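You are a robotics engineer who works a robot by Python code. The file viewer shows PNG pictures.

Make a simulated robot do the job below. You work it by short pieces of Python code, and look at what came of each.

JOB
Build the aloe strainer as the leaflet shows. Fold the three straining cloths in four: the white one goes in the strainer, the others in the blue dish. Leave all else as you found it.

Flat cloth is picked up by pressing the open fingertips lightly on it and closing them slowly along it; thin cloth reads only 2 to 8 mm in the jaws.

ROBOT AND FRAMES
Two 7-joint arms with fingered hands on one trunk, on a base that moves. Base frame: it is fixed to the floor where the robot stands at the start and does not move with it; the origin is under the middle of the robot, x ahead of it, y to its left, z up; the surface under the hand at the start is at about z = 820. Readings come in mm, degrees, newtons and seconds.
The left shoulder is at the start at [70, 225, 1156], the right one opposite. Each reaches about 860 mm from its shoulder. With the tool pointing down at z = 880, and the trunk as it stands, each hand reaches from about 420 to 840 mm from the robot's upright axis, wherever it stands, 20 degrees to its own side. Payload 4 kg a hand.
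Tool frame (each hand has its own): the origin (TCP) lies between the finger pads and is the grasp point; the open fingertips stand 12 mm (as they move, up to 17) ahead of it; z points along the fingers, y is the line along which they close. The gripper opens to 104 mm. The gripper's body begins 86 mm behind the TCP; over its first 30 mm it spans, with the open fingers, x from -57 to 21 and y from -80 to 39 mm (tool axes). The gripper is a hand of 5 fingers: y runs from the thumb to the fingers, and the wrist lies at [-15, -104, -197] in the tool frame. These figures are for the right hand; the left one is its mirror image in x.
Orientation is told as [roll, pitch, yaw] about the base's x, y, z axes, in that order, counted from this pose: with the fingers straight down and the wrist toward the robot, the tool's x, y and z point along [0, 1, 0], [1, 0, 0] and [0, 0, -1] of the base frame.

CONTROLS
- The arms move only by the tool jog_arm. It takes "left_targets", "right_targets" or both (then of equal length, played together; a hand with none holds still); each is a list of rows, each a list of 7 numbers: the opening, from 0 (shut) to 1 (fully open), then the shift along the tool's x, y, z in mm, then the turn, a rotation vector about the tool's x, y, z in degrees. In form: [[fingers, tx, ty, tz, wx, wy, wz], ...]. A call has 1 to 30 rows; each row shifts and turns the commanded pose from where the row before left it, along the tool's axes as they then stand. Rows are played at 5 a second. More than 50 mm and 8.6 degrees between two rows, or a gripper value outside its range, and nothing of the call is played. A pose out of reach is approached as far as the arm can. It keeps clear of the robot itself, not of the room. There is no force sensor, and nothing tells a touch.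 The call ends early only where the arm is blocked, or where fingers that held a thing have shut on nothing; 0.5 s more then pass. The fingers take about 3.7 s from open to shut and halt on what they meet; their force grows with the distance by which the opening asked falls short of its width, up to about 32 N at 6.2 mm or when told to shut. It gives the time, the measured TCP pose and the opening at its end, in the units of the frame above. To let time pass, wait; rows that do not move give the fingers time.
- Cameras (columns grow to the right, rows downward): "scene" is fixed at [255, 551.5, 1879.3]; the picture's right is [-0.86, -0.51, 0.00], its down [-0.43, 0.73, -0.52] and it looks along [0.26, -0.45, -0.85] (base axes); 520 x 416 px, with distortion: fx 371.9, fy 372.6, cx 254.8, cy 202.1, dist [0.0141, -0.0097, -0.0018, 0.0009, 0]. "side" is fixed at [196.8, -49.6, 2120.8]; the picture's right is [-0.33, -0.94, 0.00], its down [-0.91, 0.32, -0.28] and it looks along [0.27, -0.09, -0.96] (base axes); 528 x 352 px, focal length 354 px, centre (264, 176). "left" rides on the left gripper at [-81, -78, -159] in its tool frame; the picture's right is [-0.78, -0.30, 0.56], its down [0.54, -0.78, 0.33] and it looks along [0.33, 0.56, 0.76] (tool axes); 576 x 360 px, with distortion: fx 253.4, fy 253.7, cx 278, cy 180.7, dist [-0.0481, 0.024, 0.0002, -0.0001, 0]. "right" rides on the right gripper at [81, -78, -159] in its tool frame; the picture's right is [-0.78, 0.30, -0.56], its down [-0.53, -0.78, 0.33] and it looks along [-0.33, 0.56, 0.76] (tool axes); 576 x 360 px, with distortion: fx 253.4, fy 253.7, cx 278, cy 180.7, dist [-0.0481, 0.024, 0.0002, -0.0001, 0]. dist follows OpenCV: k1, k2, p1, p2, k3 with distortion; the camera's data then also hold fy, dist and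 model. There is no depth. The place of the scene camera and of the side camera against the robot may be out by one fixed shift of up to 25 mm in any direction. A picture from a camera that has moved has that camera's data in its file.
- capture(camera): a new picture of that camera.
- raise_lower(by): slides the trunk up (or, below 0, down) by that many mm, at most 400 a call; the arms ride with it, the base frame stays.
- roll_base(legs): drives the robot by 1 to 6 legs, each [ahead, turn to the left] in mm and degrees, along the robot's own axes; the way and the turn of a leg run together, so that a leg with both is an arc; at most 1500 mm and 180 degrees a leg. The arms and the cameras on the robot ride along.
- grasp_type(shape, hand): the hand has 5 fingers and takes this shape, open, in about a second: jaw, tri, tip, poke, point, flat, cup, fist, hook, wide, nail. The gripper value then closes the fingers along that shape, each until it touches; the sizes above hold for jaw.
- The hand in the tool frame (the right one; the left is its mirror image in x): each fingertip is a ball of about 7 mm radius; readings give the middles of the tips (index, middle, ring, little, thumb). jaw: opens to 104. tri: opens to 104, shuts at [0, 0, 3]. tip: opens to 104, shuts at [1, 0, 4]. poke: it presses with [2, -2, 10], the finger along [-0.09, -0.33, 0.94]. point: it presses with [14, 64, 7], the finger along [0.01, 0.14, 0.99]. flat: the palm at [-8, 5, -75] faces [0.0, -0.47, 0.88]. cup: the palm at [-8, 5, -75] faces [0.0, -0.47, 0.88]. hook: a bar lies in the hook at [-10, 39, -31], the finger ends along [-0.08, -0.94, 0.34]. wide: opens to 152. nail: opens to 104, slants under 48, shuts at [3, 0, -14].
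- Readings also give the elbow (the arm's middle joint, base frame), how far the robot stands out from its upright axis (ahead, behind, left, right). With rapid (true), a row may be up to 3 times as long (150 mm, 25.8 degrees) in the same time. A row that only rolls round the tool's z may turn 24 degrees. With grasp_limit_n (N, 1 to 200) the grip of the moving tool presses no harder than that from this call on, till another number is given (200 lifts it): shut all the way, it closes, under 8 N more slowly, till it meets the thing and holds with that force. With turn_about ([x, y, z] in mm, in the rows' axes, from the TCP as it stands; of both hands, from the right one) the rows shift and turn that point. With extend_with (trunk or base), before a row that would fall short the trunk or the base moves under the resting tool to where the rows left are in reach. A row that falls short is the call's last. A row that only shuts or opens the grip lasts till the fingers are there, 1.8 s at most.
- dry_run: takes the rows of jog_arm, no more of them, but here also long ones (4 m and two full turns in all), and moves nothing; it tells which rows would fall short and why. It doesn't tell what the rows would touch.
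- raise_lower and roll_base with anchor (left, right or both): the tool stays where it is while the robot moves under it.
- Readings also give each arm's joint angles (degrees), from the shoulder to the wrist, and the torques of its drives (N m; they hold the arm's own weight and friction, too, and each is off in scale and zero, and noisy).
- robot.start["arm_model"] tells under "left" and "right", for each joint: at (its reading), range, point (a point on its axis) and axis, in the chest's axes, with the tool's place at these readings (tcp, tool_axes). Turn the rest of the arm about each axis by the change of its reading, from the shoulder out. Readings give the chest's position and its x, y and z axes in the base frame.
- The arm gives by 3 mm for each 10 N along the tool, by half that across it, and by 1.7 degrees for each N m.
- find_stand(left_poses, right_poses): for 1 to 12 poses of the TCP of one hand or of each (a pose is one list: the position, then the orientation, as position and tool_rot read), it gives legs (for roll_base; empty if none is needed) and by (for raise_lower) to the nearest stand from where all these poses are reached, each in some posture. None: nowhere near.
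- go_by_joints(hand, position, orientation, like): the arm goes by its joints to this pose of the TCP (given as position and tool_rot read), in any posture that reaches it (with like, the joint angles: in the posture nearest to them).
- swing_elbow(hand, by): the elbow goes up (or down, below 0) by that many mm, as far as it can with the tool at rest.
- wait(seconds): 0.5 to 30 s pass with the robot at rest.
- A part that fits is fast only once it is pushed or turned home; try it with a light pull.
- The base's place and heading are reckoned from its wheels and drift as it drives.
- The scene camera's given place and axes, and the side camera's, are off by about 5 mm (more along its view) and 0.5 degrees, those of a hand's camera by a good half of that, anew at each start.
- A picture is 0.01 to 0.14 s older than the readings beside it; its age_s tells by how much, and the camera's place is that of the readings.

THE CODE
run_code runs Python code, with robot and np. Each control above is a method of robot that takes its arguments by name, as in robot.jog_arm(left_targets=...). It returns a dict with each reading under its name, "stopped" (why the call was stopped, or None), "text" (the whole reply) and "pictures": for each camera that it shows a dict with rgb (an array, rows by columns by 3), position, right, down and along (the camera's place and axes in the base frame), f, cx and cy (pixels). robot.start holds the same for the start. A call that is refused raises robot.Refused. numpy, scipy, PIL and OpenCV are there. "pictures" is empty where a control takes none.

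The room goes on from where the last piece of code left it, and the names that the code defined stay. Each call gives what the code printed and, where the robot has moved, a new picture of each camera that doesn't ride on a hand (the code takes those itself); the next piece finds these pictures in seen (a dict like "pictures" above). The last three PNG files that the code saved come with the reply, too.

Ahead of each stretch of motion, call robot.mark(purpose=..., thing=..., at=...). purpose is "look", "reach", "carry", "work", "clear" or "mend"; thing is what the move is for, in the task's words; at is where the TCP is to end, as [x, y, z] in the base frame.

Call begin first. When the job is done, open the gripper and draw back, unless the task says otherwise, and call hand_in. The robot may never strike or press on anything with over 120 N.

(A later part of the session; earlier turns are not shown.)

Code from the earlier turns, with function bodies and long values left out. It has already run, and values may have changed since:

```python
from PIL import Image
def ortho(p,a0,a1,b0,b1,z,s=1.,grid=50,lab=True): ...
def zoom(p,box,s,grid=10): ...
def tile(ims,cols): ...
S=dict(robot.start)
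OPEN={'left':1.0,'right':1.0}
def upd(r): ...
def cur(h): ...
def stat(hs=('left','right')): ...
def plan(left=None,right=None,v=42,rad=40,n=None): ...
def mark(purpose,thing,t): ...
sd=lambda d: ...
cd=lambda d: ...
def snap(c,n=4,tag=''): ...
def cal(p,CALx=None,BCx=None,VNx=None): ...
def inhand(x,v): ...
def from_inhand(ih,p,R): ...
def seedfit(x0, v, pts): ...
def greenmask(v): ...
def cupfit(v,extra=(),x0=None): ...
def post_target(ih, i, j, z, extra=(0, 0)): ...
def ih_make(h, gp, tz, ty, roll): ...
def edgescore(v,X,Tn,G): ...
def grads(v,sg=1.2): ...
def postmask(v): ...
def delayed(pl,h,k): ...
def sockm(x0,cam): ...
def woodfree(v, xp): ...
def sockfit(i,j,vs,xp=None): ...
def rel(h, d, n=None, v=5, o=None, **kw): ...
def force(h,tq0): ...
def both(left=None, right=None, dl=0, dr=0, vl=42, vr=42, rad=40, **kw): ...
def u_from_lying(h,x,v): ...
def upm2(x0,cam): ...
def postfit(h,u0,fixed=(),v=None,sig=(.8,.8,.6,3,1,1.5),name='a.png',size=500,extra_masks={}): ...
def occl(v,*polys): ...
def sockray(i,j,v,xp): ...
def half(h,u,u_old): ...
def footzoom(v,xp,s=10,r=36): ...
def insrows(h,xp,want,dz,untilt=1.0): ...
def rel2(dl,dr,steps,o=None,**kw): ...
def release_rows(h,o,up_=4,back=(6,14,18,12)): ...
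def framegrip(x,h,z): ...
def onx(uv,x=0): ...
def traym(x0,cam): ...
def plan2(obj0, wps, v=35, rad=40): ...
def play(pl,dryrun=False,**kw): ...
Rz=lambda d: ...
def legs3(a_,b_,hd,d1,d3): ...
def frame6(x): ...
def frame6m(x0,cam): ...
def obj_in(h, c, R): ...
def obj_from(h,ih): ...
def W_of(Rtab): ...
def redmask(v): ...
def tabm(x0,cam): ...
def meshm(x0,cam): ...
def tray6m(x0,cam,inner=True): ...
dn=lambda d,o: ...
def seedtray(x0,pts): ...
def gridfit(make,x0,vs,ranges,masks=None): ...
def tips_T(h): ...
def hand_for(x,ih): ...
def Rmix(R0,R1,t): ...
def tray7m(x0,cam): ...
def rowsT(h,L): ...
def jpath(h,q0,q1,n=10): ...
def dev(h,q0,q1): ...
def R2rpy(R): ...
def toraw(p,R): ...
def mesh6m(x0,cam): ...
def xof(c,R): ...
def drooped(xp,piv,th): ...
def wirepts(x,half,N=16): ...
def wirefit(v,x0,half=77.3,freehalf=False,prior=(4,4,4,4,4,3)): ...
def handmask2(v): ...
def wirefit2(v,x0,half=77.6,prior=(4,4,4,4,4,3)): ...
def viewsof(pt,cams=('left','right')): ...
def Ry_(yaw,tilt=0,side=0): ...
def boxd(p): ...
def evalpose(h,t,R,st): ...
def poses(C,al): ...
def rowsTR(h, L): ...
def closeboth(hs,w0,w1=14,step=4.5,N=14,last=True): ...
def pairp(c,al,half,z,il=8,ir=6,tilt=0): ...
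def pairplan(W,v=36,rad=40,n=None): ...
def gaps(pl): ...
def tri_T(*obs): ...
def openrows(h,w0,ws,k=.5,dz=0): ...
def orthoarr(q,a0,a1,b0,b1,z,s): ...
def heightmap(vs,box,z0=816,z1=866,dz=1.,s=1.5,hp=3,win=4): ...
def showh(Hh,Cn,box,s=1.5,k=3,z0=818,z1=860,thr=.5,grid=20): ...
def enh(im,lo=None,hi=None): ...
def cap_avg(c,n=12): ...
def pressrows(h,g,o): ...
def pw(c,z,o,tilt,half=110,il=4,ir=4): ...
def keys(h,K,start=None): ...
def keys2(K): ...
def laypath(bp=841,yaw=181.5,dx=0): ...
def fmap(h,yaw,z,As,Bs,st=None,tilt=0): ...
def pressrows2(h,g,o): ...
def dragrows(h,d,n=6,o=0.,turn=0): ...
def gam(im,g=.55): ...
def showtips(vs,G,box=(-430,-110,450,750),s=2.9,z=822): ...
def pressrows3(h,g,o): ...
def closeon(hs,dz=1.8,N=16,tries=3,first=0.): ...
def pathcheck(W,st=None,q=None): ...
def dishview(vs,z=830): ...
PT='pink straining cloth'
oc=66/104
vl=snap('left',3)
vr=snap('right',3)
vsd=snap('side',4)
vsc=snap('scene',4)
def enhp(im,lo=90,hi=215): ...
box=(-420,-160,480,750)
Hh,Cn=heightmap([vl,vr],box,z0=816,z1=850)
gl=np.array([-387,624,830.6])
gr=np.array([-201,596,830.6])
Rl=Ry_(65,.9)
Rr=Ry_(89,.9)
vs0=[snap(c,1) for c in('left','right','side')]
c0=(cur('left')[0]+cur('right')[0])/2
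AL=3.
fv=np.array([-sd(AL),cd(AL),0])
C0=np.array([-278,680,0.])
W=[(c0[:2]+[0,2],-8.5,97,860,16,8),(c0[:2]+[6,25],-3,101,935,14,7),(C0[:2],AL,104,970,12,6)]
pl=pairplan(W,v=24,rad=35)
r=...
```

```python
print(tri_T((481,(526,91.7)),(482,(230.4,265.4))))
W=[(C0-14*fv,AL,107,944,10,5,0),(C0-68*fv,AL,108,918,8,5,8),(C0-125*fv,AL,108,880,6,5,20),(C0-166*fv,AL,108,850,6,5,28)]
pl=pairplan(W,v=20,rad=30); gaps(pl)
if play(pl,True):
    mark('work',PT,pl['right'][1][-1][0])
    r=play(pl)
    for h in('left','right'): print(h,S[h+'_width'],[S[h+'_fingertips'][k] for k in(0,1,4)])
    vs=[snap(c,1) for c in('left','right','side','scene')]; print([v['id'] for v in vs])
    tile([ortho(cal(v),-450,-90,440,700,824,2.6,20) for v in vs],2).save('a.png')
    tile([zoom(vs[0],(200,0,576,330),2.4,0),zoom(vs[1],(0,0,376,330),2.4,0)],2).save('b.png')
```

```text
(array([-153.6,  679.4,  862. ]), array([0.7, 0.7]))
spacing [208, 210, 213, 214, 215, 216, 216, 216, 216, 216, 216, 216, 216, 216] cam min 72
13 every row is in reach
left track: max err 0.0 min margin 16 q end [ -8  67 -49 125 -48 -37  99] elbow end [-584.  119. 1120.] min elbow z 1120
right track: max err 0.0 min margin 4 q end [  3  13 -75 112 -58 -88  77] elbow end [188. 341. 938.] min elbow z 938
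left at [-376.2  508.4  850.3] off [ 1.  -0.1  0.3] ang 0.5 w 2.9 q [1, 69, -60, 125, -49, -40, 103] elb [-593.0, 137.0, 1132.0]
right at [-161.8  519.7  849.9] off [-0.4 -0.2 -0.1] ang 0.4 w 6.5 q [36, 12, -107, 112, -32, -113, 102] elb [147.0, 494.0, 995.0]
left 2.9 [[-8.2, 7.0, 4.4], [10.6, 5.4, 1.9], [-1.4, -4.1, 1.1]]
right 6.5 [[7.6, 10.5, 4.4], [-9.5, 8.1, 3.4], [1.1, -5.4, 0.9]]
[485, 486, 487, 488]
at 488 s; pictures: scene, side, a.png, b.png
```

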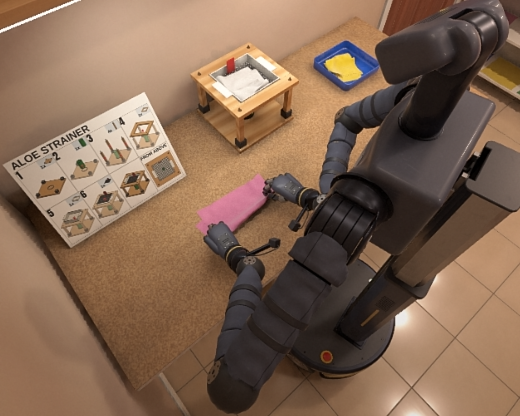

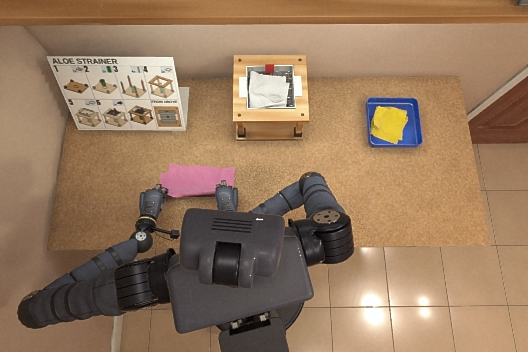

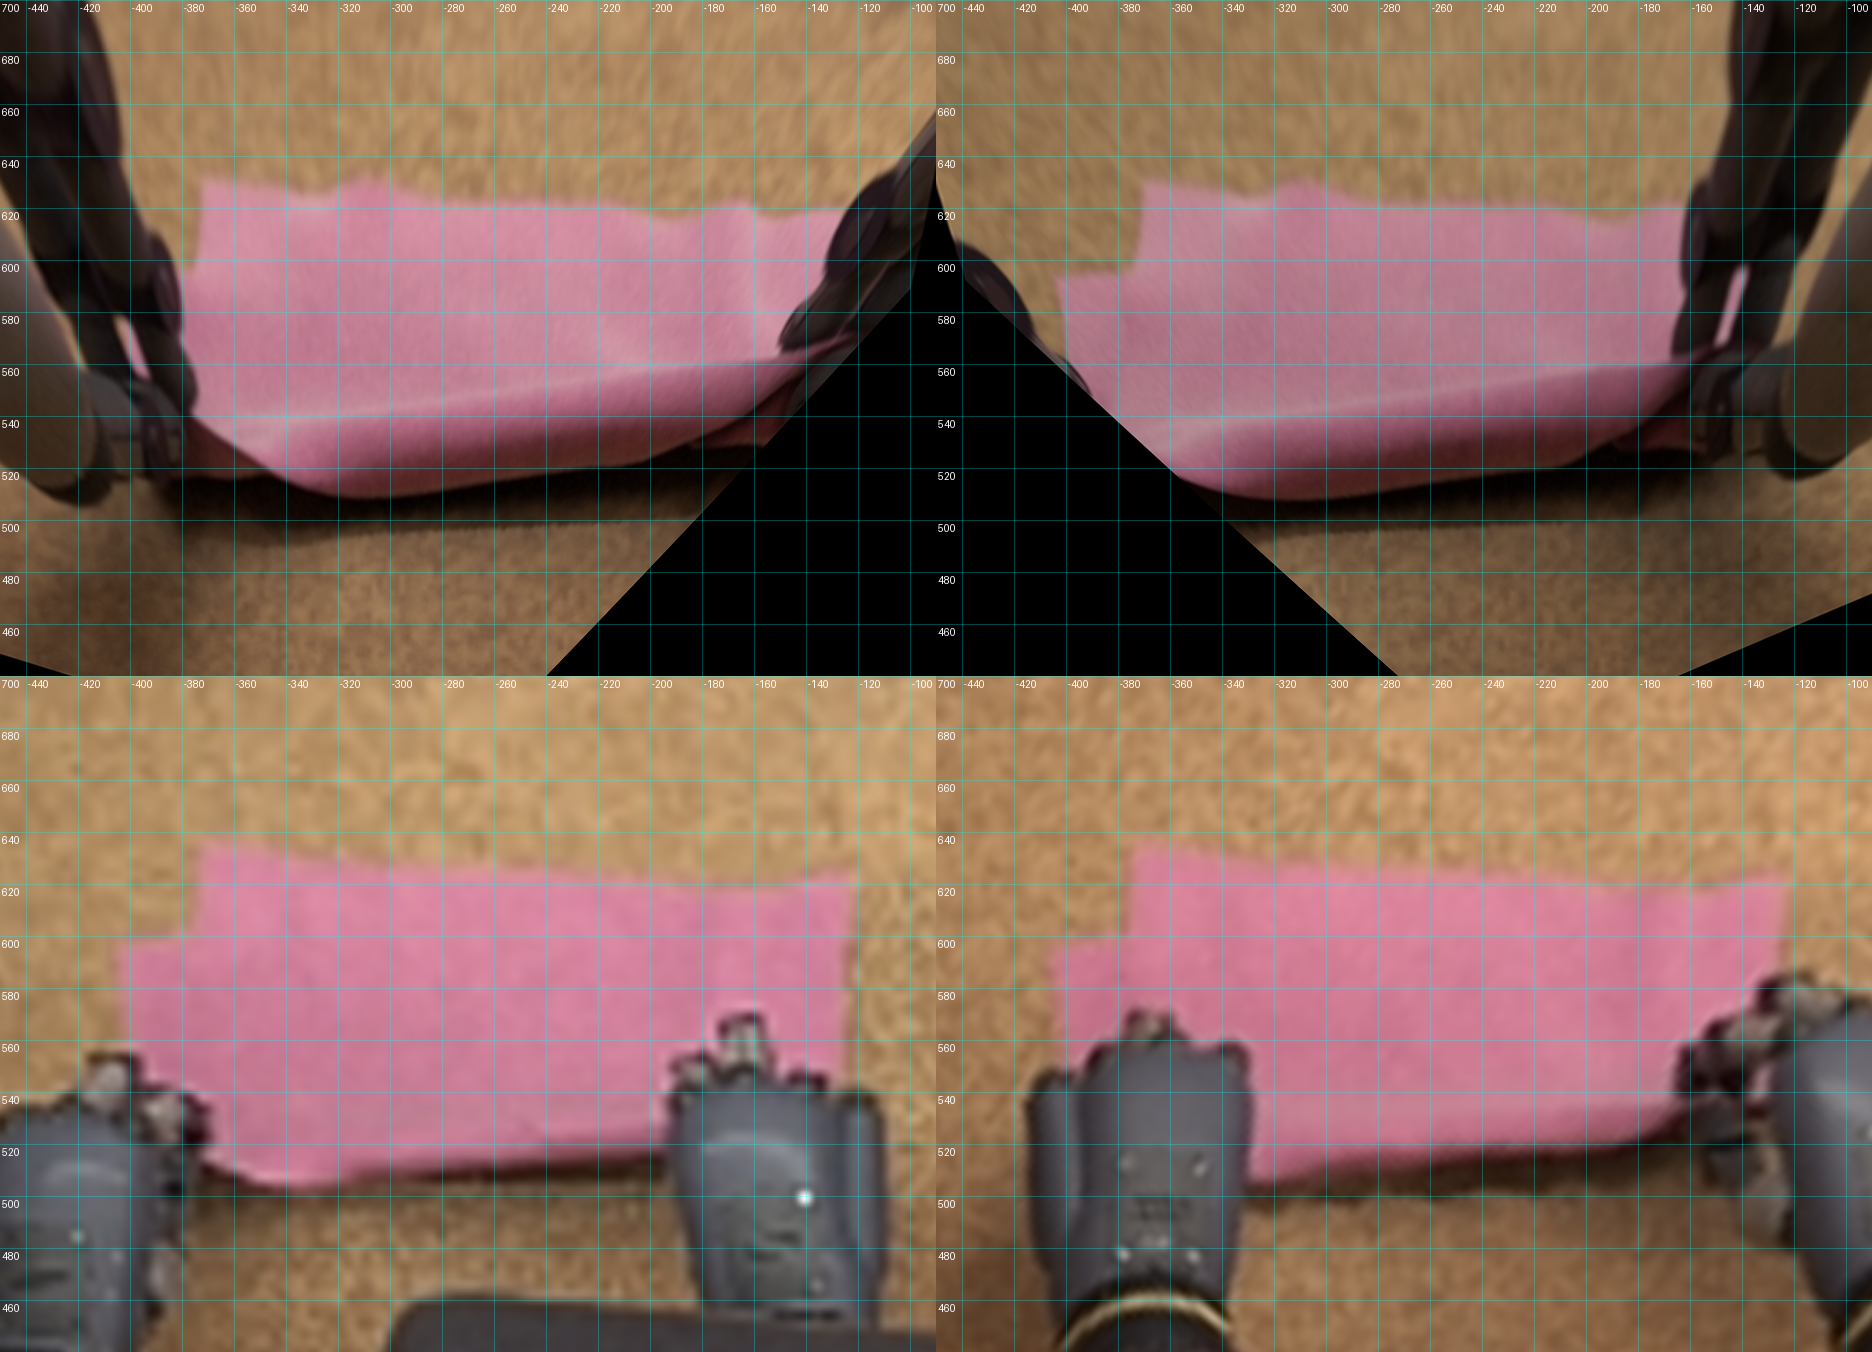

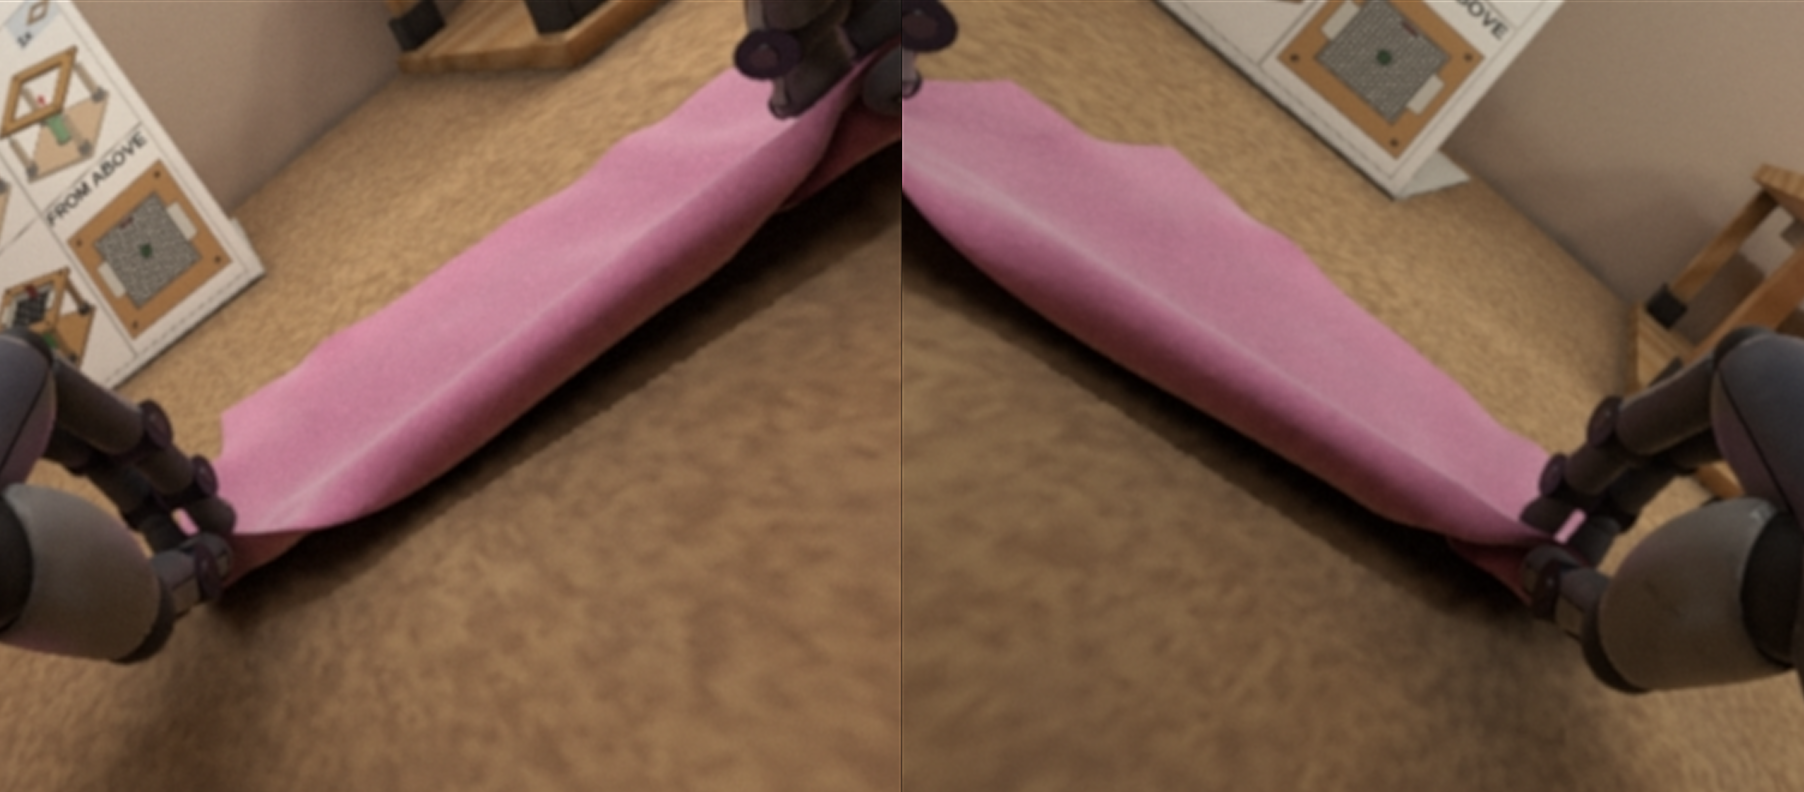

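```python
c0=(cur('left')[0]+cur('right')[0])/2; c0[2]=0
def pw2(d,z,o,tilt,dl=(0,0,0),dr=(0,0,0)):
    L,R=pw(c0-d*fv,z,o,tilt,108,5,7); return (L[0]+dl,L[1],o),(R[0]+dr,R[1],o)
pl=keys2([(3,pw2(5,846,0,5)),(2,pw2(12,843,.12,0,(0,0,-1))),(3,pw2(26,841.5,.33,-3,(2,0,-2))),(5,pw2(52,839.5,.36,-4,(1,-12,-1.5)))]); gaps(pl)
if play(pl,True):
    mark('work',PT,pl['right'][1][-1][0])
    play(pl)
    vs=[snap(c,1) for c in('left','right','side','scene')]; print([v['id'] for v in vs])
    tile([ortho(cal(v),-450,-90,400,660,824,2.6,20) for v in vs],2).save('a.png')
    tile([zoom(vs[0],(200,0,576,330),2.4,0),zoom(vs[1],(0,0,376,330),2.4,0)],2).save('b.png')
```

```text
spacing [215, 215, 216, 216, 216, 216, 215, 215, 214, 214, 215, 215, 216, 216] cam min 68
13 every row is in reach
left track: max err 0.0 min margin 10 q end [ 13  72 -63 134  11 -53  63] elbow end [-605.  158. 1152.] min elbow z 1136
right track: max err 0.0 min margin 13 q end [-10   1 -55 120 -35 -93  49] elbow end [138. 262. 936.] min elbow z 933
left at [-374.   444.5  838.6] off [-0.9  0.1  0.6] ang 0.4 w 36.7 q [19, 73, -69, 134, 10, -52, 66] elb [-608.0, 164.0, 1160.0]
right at [-158.3  468.3  839.5] off [0.1 0.6 0. ] ang 0.5 w 36.4 q [30, 14, -88, 120, -3, -108, 91] elb [166.0, 473.0, 982.0]
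[489, 490, 491, 492]
at 491 s; pictures: scene, side, a.png, b.png
```

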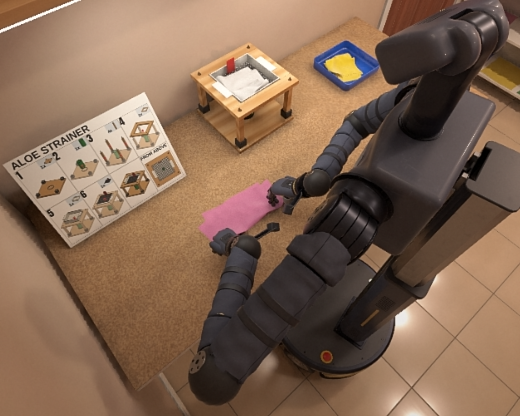

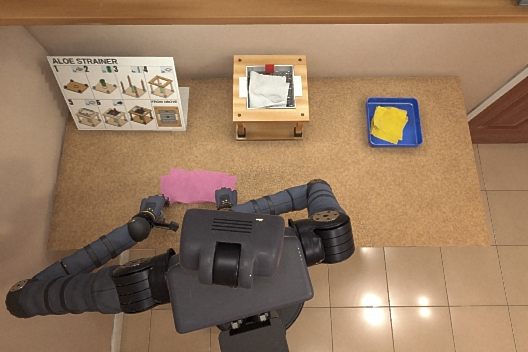

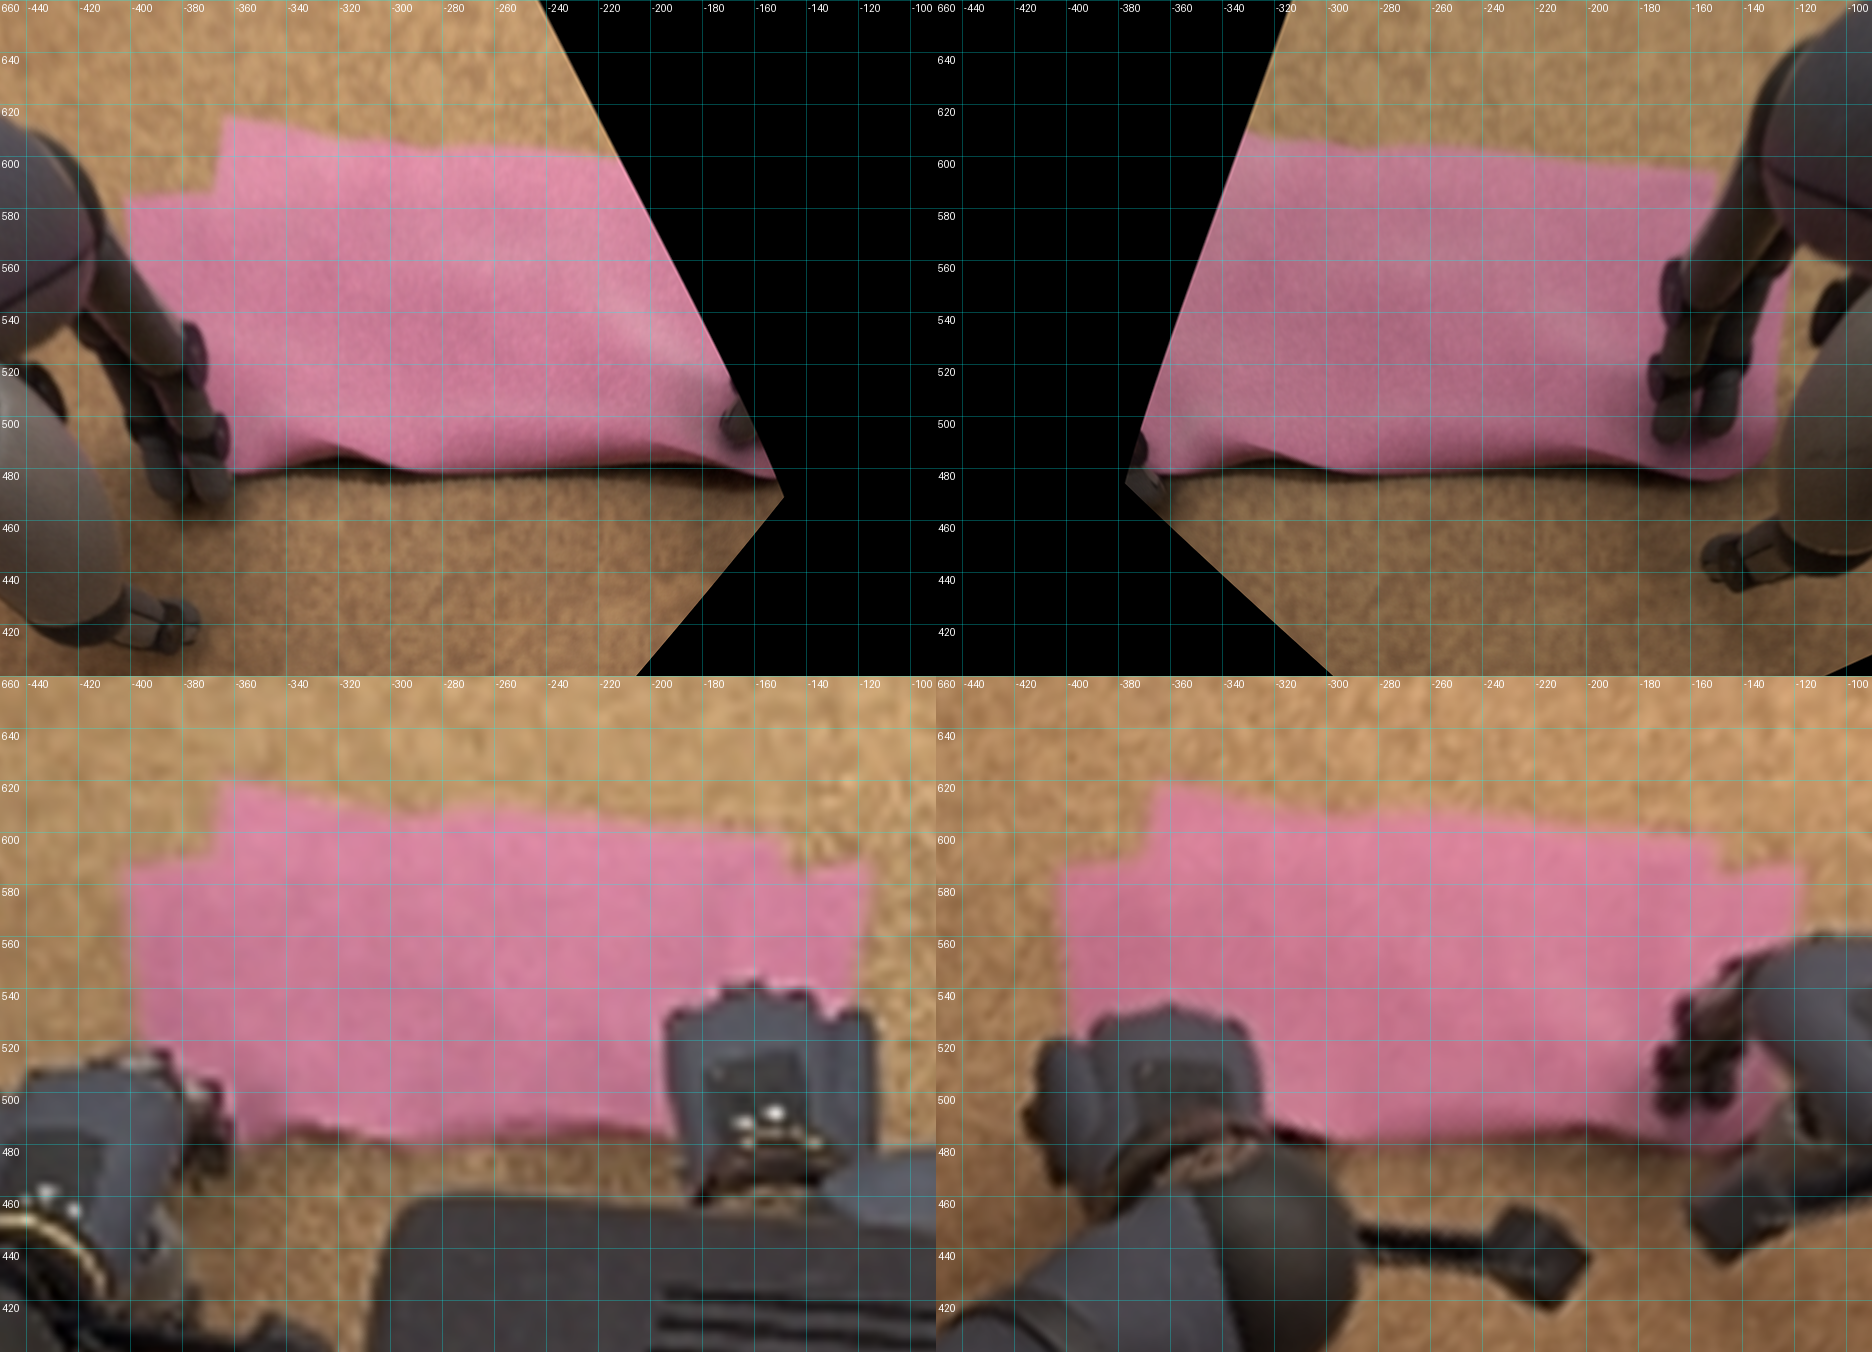

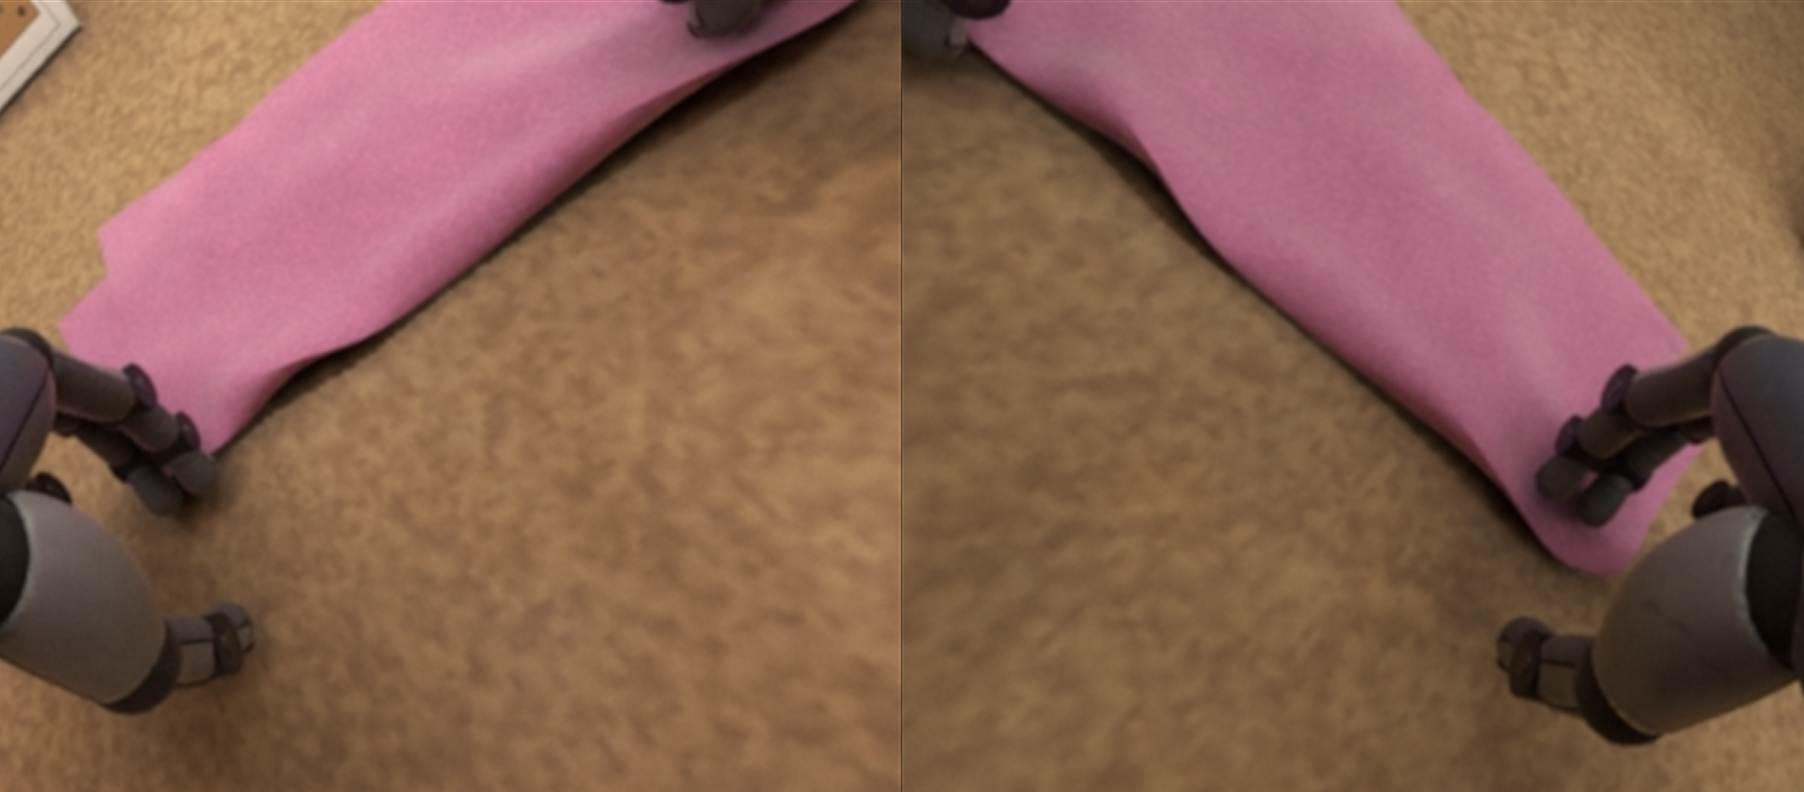

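```python
gl=np.array([-348,602.5,830.8]); Rl=Ry_(86,0); pL,RL=cur('left'); pR,RR=cur('right')
mark('mend',PT,gl+[-36,-16,0])
pl=plan(left=[(pL+[0,2,26],RL,.3),(gl+[0,-12,28],Rl,0),(gl+[0,0,9],Rl,0)],right=[([pR[0],pR[1],836.5],RR,OPEN['right'])],v=26,rad=15); gaps(pl)
if play(pl,True):
    play(pl)
    tqL=np.array(S['left_joint torques']); tqR=np.array(S['right_joint torques'])
    upd(robot.jog_arm(left_targets=pressrows('left',gl,0),right_targets=pressrows('right',np.array([*cur('right')[0][:2],833.]),OPEN['right'])))
    print(cur('left')[0],cur('right')[0],force('left',tqL),force('right',tqR))
    v0=snap('left',1)
    upd(robot.jog_arm(left_targets=rowsTR('left',[(0,[-4,-1,0],1),(0,[-8,-2,0],2),(0,[-9,-3,0],2),(0,[-8,-4,0],2),(0,[-5,-4,0],1),(0,[-2,-3,0],0)])))
    vs=[snap(c,1) for c in('left','right','side','scene')]; print([v['id'] for v in vs],cur('left')[0])
    tile([ortho(cal(v),-450,-90,420,660,824,2.6,20) for v in vs+[v0]],2).save('a.png')
```

```text
spacing [217, 217, 217, 212, 210, 210, 214, 220, 226, 230, 232] cam min 70
10 every row is in reach
left track: max err 0.0 min margin 7 q end [ 32  51 -63 114  24 -57  47] elbow end [-565.  261. 1080.] min elbow z 1080
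right track: max err 0.0 min margin 8 q end [ -9   2 -55 120 -34 -93  50] elbow end [142. 267. 936.] min elbow z 934
left at [-347.9  602.2  838.2] off [ 0.1 -0.3 -1.6] ang 0.5 w 0.0 q [36, 52, -68, 114, 24, -56, 50] elb [-568.0, 269.0, 1091.0]
right at [-158.2  468.1  836.1] off [ 0.1 -0.3 -0.4] ang 0.1 w 36.4 q [30, 14, -88, 120, -3, -107, 91] elb [166.0, 472.0, 981.0]
[-347.5  603.3  832.2] [-158.2  468.9  834.7] [-0.3  0.4  2.7] [1.5 1.1 6.8]
[494, 495, 496, 497] [-383.2  585.5  832.3]
at 496 s; pictures: scene, side, a.png
```

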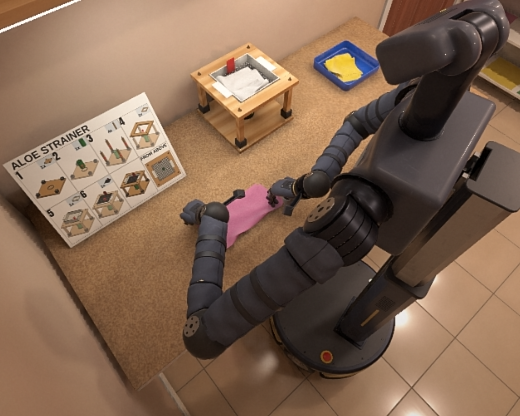

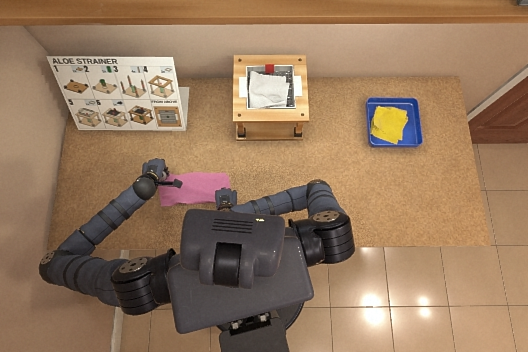

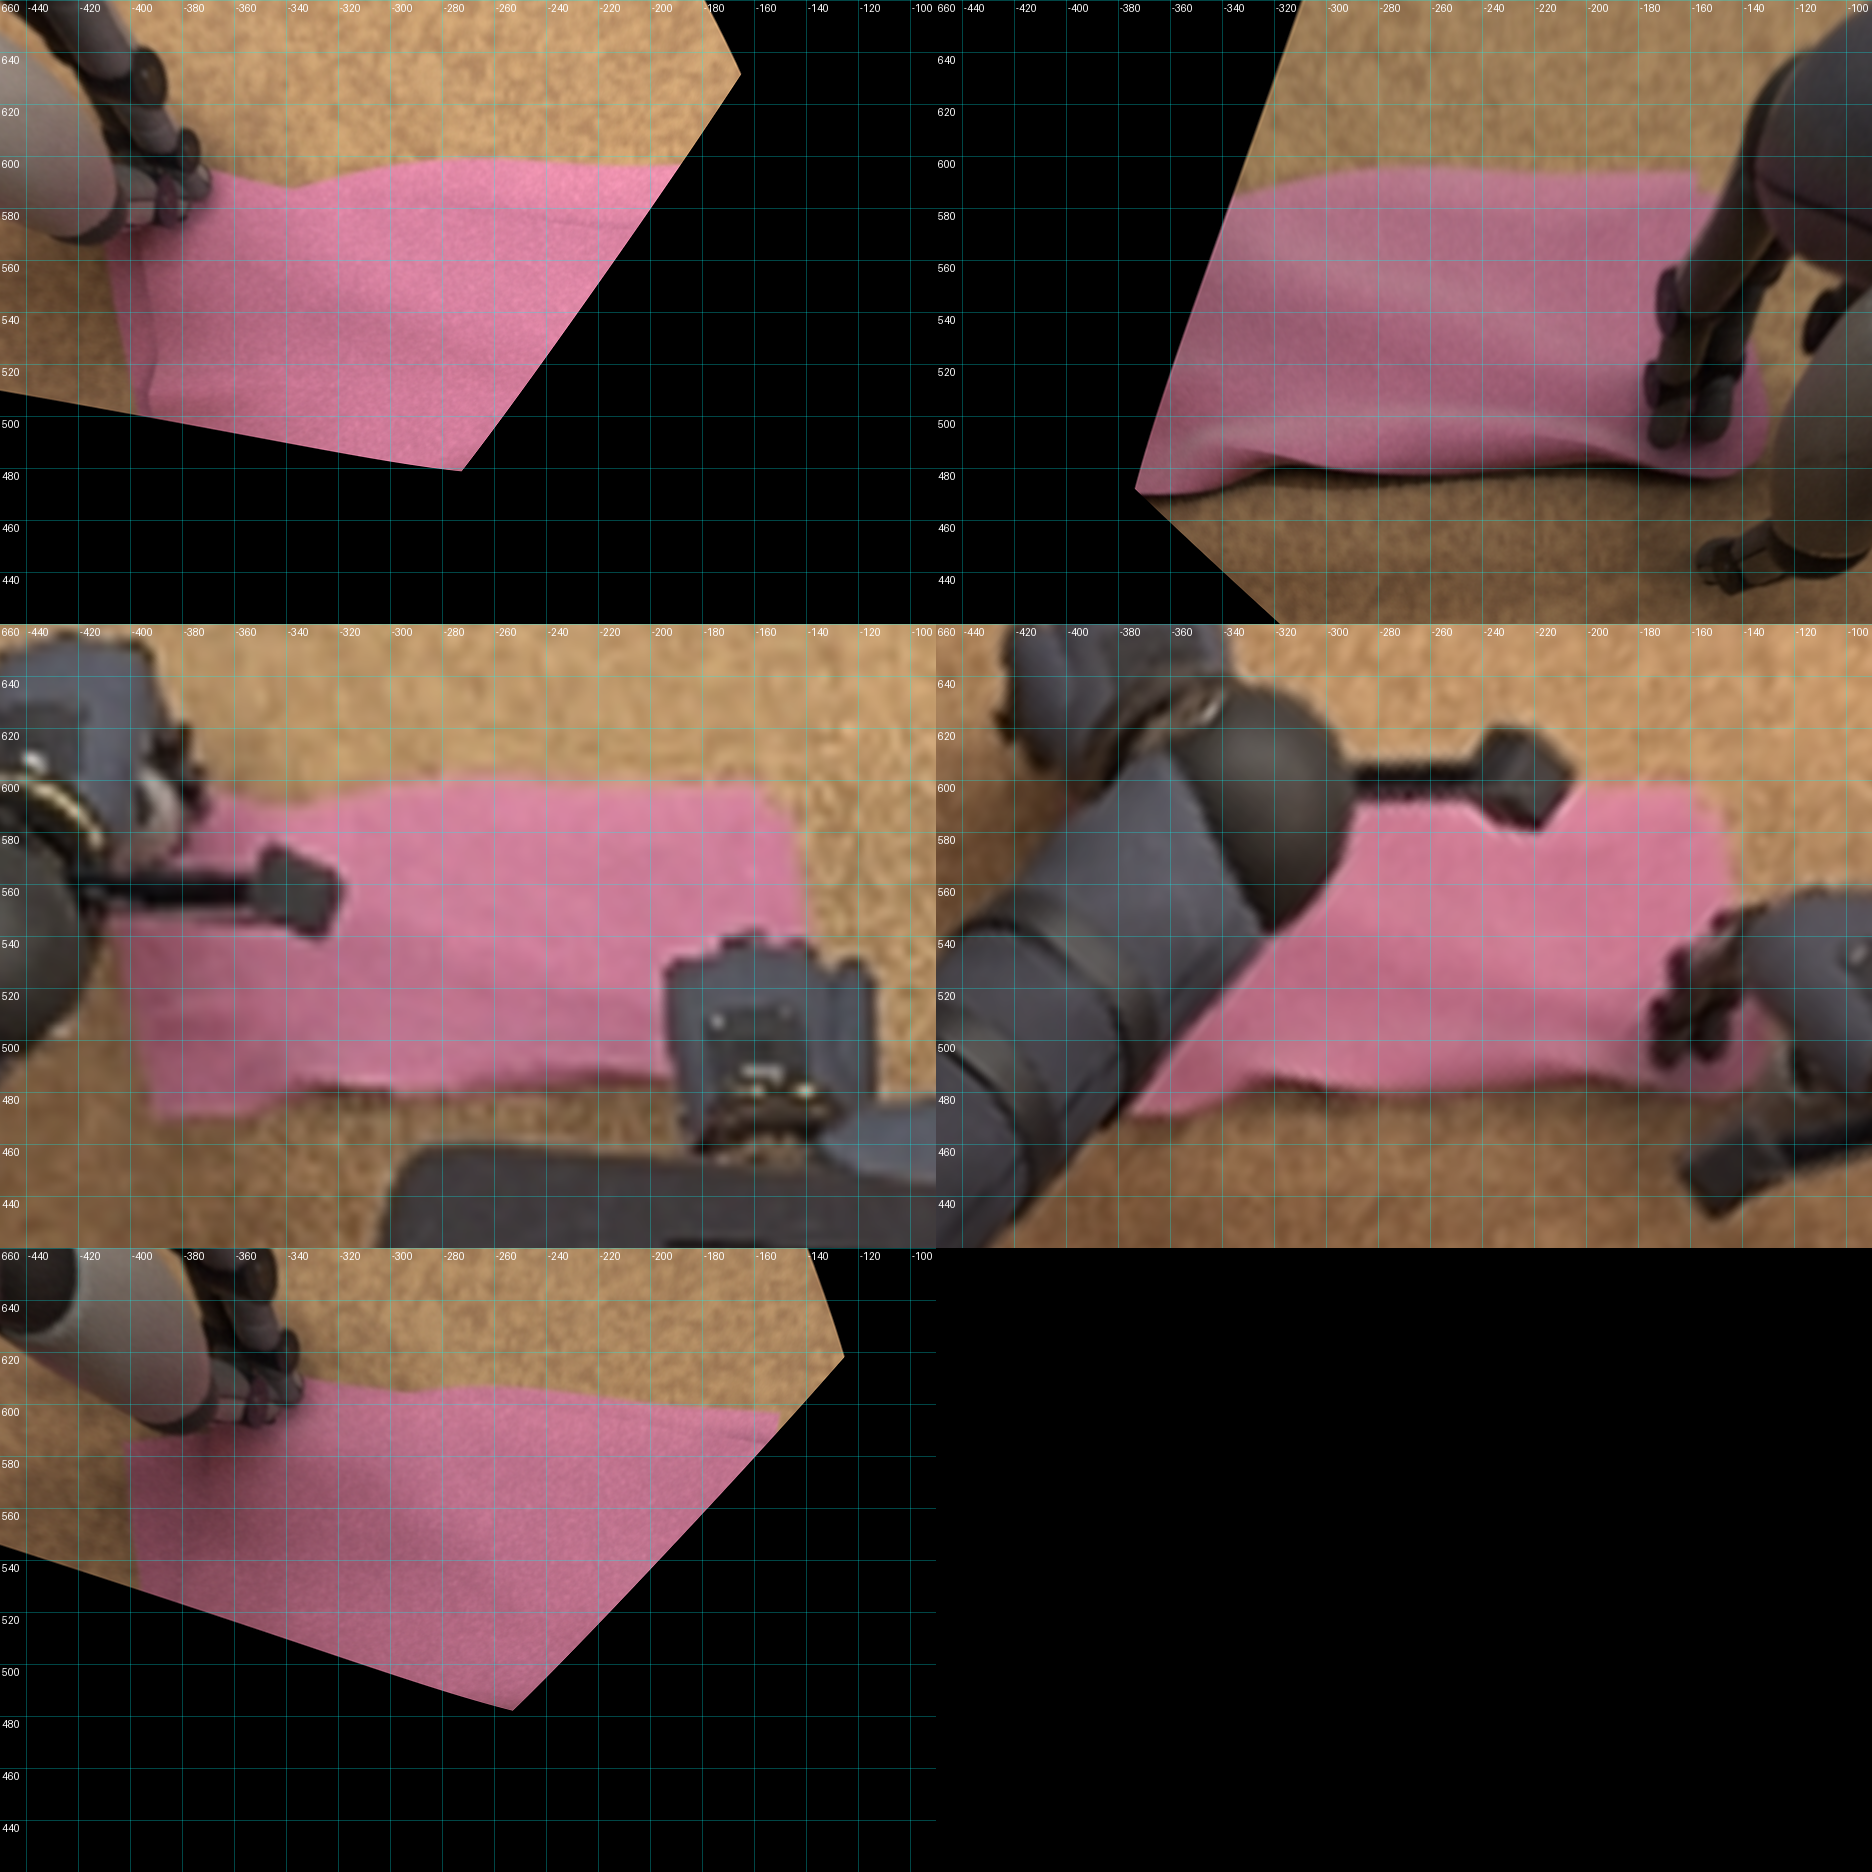

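```python
import inspect
stat()
```

```text
left T [-383.2  585.5  832.3] xyz [[-0.997, -0.072, 0.002], [-0.072, 0.997, -0.005], [-0.001, -0.005, -1.0]] w 0.0 q [32, 56, -65, 115, 21, -56, 58] elb [-577.0, 244.0, 1098.0]
right T [-158.9  468.4  835.2] xyz [[-0.985, -0.17, 0.005], [-0.17, 0.983, -0.066], [0.006, -0.066, -0.998]] w 36.7 q [30, 14, -88, 120, -3, -107, 91] elb [165.0, 472.0, 981.0]
t 496.2 chest [189.5, -2.7, 1262.9] base [190.3, -2.5, -5.8]
at 496 s; pictures: none, as the robot has not moved
```

```python
vs=[snap('side'),snap('scene'),snap('left'),snap('right')]
print([v['id'] for v in vs])
tile([ortho(cal(v),-460,-80,400,700,822,2.3,20) for v in vs],2).save('a.png')
tile([Image.fromarray(v['rgb']).resize((v['rgb'].shape[1]*3//2,v['rgb'].shape[0]*3//2)) for v in vs],2).save('b.png')
```

```text
[498, 499, 500, 501]
at 496 s; pictures: a.png, b.png
```

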